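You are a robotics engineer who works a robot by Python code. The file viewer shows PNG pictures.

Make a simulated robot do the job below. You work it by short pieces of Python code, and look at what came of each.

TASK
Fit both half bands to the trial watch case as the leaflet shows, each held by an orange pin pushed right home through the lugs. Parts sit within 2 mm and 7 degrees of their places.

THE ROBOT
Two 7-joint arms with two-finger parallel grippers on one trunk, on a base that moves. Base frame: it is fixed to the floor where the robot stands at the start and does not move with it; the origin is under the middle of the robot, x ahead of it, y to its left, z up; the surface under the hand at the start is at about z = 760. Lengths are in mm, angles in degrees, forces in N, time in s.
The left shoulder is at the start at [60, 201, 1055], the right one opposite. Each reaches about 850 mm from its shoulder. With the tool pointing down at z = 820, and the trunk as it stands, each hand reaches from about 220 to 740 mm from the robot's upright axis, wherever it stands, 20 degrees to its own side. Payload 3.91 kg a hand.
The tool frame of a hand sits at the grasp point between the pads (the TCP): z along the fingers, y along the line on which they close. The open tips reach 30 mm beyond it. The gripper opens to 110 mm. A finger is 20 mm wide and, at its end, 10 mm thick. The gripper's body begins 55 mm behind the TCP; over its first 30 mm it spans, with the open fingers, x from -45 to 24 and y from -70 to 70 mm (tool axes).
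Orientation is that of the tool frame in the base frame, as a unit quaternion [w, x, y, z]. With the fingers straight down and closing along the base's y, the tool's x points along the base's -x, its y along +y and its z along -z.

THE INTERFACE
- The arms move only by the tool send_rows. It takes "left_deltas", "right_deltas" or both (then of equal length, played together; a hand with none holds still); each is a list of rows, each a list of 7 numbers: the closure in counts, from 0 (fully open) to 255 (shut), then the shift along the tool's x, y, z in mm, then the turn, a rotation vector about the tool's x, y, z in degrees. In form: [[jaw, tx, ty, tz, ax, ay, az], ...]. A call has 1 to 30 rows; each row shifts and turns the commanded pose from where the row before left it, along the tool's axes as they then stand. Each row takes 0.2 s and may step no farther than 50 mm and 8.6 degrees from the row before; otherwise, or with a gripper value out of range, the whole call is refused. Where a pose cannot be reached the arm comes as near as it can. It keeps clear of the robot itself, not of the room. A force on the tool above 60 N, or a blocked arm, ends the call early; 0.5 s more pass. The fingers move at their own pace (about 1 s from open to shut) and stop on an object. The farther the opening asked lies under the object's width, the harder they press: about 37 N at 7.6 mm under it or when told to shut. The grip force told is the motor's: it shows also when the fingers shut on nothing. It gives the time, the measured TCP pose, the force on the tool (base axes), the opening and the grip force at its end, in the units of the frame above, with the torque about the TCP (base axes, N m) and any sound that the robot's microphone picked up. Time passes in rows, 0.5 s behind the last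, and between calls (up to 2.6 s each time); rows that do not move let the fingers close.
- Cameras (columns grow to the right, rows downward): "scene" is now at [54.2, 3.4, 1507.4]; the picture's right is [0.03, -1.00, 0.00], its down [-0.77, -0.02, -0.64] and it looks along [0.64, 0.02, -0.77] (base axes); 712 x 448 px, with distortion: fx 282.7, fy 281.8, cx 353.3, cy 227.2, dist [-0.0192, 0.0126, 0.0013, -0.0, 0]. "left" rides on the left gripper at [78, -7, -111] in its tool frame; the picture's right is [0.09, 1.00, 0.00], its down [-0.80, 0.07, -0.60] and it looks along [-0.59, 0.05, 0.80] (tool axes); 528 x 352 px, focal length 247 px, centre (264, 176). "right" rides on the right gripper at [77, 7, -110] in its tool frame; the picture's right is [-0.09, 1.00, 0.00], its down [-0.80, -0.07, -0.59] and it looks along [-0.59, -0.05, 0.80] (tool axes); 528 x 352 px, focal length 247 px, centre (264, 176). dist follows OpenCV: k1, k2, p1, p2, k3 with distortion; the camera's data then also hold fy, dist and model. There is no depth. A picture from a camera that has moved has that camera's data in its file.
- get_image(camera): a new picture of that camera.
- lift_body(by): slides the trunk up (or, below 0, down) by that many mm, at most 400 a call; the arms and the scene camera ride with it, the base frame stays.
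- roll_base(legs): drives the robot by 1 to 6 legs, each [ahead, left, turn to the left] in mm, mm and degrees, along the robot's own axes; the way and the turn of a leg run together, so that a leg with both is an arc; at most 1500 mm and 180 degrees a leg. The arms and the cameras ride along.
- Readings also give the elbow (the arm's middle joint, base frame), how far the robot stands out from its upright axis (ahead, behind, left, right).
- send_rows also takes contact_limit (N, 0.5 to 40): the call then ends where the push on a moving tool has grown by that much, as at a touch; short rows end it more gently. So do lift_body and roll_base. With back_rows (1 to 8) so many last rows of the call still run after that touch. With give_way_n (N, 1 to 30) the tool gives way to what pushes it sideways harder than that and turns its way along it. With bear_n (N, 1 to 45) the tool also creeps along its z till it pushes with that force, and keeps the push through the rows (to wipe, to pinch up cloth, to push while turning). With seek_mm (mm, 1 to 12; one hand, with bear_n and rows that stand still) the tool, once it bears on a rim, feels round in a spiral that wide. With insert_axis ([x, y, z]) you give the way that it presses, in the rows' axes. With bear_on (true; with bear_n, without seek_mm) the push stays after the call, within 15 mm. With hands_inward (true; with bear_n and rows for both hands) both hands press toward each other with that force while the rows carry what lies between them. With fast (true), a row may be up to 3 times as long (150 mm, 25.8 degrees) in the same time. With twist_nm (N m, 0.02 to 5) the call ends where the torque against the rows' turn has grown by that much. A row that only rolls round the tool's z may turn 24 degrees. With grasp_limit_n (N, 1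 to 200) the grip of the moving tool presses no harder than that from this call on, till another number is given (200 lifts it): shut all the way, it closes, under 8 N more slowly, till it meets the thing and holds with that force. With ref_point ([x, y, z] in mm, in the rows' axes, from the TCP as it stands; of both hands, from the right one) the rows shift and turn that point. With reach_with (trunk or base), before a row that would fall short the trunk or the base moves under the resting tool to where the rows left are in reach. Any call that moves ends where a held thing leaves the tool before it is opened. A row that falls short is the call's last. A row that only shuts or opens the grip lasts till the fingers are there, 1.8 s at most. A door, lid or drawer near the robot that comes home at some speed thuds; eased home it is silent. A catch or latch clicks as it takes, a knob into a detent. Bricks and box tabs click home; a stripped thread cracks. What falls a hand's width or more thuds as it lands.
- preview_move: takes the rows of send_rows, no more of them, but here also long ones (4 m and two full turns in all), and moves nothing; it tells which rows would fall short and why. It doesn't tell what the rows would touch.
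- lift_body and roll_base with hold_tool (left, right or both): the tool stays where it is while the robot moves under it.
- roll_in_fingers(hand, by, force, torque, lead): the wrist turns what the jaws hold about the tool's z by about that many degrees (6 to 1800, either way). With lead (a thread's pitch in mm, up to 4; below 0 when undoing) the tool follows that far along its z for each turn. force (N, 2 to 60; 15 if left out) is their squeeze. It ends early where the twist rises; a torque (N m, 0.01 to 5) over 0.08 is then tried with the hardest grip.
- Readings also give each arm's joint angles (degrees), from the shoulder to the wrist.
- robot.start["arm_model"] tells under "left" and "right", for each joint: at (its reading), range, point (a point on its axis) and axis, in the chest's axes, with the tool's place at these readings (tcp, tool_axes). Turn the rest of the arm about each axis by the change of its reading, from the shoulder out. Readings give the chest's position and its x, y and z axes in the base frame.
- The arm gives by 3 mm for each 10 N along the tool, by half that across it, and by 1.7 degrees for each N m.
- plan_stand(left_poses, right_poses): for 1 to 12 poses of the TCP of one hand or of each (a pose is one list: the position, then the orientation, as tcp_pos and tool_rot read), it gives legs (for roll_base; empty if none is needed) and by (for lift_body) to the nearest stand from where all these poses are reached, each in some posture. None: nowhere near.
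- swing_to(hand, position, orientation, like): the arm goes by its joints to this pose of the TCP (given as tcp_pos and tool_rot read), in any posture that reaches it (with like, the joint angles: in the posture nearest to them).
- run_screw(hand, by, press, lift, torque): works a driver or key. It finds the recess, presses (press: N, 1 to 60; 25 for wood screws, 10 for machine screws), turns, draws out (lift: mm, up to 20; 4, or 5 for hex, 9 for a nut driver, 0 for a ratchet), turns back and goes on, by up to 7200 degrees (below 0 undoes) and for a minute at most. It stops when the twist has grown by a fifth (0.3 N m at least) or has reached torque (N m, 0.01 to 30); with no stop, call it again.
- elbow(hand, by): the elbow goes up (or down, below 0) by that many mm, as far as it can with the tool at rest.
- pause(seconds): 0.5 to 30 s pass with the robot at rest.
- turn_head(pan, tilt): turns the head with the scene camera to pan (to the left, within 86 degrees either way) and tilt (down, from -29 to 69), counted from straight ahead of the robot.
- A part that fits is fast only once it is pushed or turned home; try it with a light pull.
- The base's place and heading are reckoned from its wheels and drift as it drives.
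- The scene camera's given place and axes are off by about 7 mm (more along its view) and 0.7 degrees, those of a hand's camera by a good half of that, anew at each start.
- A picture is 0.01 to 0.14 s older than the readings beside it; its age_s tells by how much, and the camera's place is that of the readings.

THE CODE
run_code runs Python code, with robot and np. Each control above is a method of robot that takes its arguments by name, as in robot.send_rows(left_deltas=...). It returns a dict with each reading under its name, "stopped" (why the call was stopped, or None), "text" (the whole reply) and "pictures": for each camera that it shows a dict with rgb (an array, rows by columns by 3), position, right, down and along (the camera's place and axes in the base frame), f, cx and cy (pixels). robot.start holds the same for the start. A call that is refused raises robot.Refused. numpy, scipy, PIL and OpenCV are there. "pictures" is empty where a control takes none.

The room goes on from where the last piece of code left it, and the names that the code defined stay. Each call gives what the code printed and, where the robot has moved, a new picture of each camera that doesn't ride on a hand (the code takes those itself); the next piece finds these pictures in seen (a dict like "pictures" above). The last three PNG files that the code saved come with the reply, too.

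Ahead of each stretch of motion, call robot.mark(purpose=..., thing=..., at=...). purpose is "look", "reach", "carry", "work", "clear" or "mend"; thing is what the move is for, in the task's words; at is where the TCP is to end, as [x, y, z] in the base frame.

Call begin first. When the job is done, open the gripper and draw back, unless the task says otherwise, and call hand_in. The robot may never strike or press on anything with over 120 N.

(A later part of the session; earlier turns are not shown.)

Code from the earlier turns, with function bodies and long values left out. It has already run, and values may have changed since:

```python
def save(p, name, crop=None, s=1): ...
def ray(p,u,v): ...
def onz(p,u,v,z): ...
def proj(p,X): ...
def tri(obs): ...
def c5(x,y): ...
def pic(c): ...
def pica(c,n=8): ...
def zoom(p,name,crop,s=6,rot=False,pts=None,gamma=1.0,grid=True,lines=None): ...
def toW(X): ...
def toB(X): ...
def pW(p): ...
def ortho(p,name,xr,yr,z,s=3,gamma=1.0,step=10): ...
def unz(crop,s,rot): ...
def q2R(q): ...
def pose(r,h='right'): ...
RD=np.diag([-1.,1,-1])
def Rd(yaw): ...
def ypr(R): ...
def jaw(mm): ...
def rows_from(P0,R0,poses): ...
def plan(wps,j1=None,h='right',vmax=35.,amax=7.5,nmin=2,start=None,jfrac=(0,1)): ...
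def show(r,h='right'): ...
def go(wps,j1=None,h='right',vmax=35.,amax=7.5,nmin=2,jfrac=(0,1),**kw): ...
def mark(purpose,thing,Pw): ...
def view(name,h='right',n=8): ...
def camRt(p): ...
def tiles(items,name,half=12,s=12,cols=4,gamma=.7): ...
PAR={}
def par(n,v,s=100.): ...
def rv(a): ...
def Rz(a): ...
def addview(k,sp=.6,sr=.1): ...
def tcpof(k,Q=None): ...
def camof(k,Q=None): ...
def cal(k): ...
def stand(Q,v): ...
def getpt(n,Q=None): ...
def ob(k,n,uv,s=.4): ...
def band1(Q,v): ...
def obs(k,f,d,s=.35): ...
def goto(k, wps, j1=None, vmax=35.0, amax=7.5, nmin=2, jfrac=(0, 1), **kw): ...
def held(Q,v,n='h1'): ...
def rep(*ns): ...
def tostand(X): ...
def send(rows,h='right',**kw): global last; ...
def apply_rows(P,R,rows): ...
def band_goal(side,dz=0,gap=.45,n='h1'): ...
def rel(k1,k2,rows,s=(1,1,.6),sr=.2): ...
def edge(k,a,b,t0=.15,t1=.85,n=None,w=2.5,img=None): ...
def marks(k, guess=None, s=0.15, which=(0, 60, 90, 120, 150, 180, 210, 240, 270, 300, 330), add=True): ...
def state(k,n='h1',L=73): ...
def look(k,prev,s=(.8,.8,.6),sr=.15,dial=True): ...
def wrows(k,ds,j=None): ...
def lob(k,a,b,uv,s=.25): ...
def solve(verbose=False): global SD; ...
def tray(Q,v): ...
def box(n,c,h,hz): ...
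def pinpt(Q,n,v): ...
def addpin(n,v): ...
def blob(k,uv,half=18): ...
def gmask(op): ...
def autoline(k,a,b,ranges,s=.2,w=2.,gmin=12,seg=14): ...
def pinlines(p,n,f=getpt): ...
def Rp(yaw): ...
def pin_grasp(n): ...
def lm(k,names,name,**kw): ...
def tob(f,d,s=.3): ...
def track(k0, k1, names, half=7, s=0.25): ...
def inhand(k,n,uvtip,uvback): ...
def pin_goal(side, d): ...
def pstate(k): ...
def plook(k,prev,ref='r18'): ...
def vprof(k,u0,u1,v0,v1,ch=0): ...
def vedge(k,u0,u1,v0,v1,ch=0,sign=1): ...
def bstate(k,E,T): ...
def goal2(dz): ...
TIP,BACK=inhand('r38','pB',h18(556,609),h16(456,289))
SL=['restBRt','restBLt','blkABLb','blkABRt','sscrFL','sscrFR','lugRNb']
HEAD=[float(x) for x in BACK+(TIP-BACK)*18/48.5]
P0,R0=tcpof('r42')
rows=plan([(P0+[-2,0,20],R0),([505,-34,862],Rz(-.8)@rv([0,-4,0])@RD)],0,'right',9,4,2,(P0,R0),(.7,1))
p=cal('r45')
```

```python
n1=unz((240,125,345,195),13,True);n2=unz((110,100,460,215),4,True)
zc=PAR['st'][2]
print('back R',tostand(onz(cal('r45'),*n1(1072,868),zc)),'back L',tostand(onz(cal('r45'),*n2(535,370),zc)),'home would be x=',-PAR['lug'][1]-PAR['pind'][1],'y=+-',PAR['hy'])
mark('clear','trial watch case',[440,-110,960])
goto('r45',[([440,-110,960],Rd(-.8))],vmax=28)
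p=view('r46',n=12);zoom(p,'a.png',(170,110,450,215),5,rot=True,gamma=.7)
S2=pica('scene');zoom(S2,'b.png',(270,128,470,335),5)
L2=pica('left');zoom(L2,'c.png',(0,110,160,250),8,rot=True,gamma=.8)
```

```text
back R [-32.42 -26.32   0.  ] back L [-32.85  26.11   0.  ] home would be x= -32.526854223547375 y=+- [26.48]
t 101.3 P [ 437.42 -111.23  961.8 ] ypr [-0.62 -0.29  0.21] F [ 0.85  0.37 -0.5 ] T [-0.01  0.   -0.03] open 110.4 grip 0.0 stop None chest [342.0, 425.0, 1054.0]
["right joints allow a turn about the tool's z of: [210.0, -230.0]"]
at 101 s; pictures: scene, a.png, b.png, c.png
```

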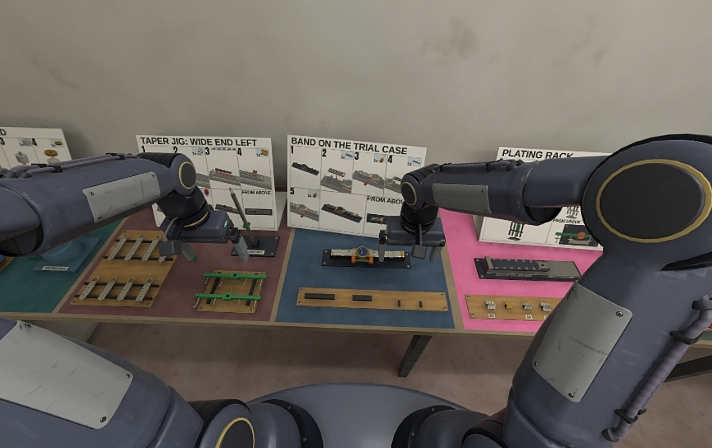

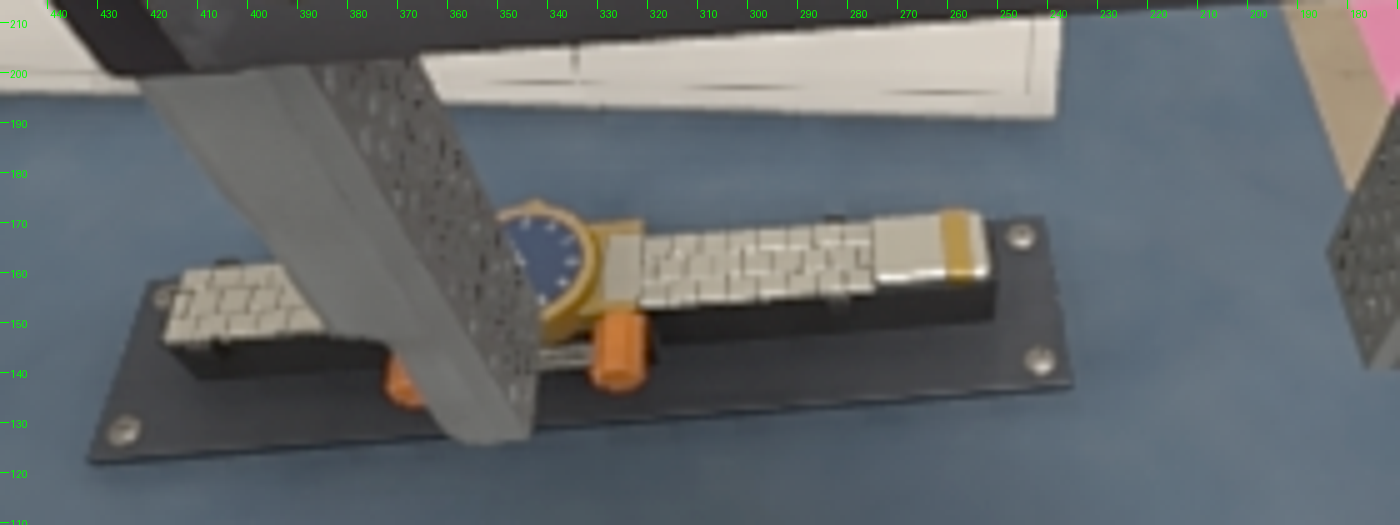

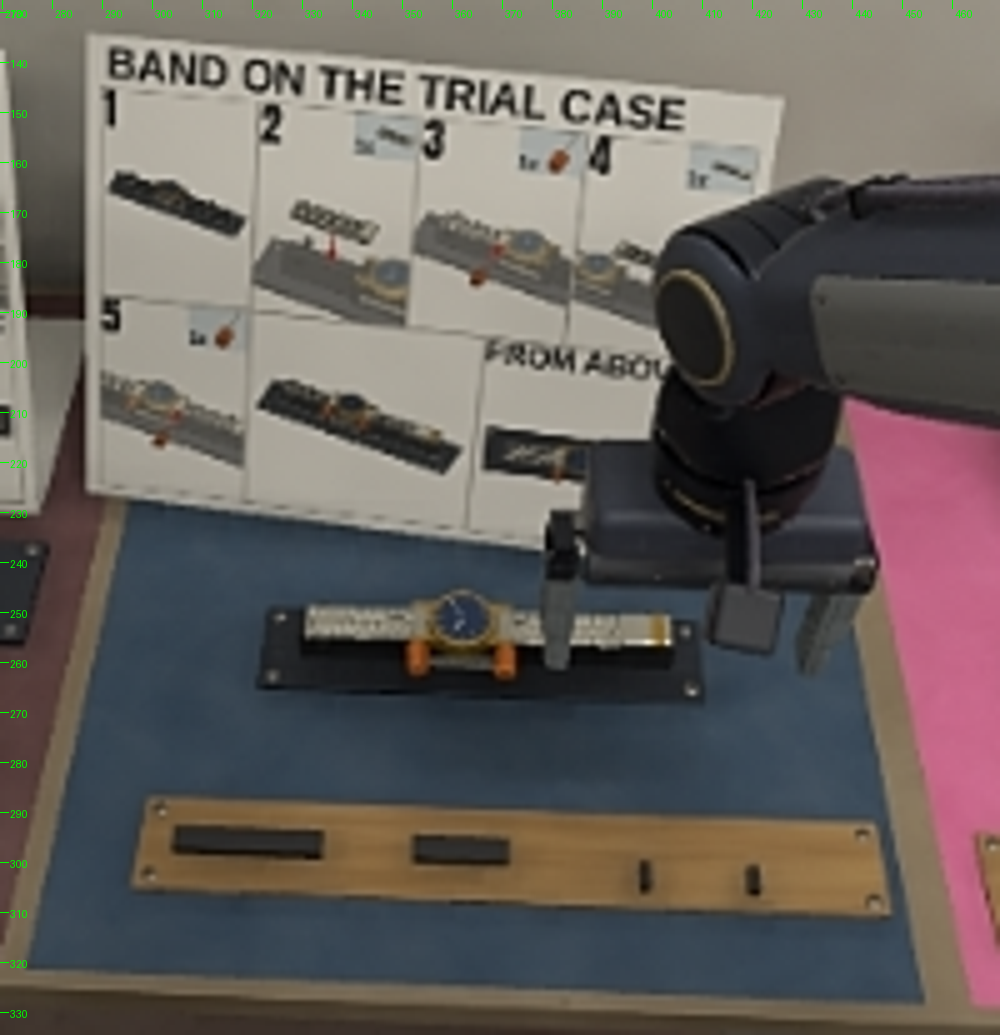

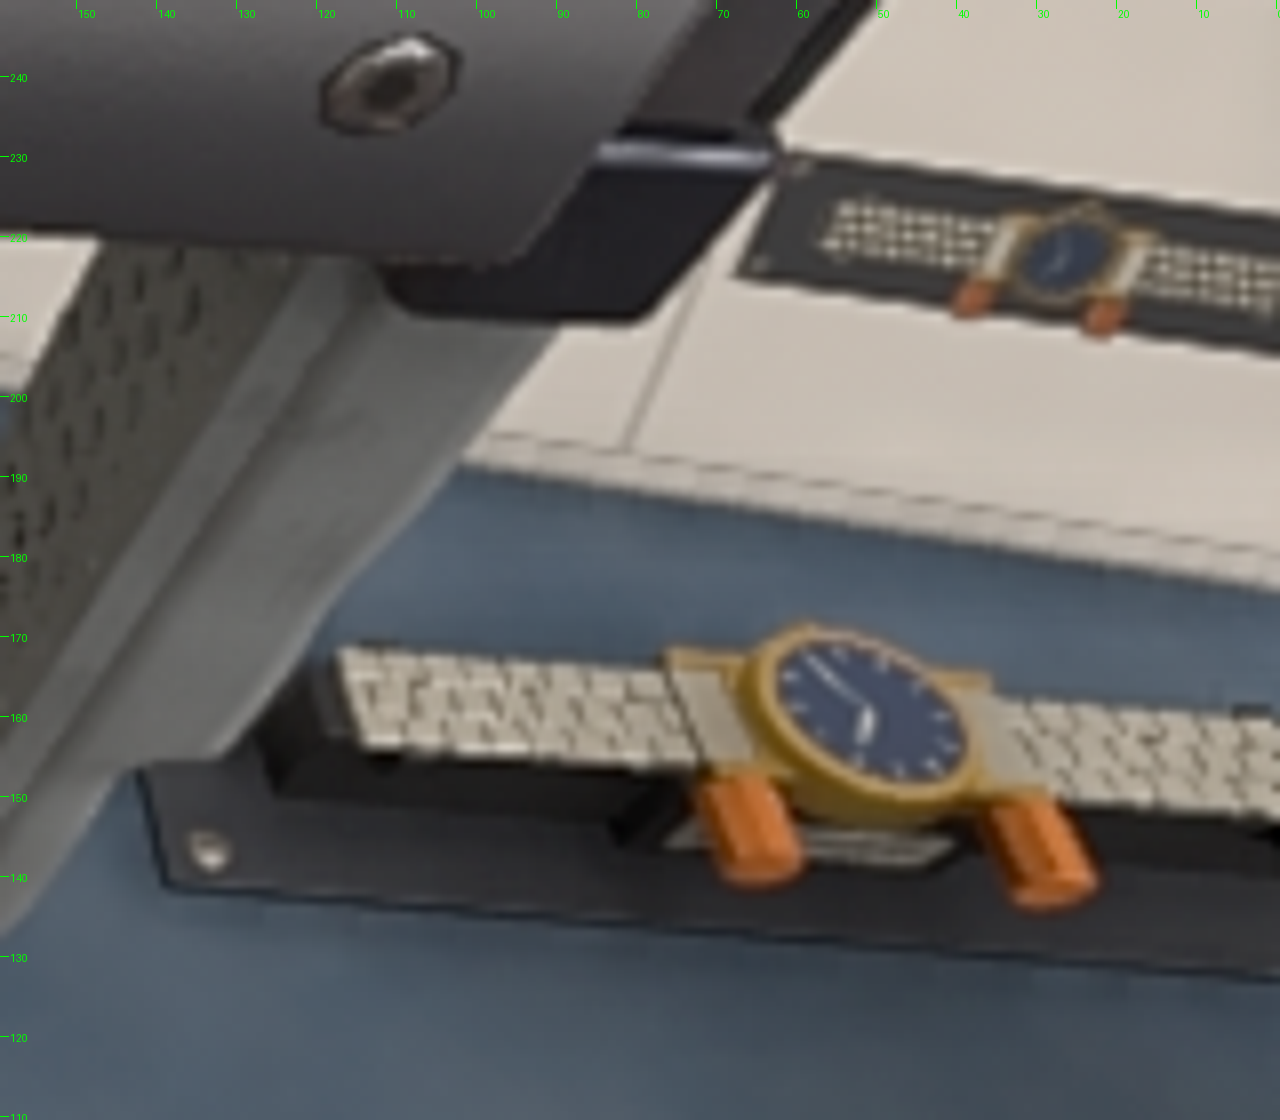

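Request:
hand_in()

```text
Handed in.
```

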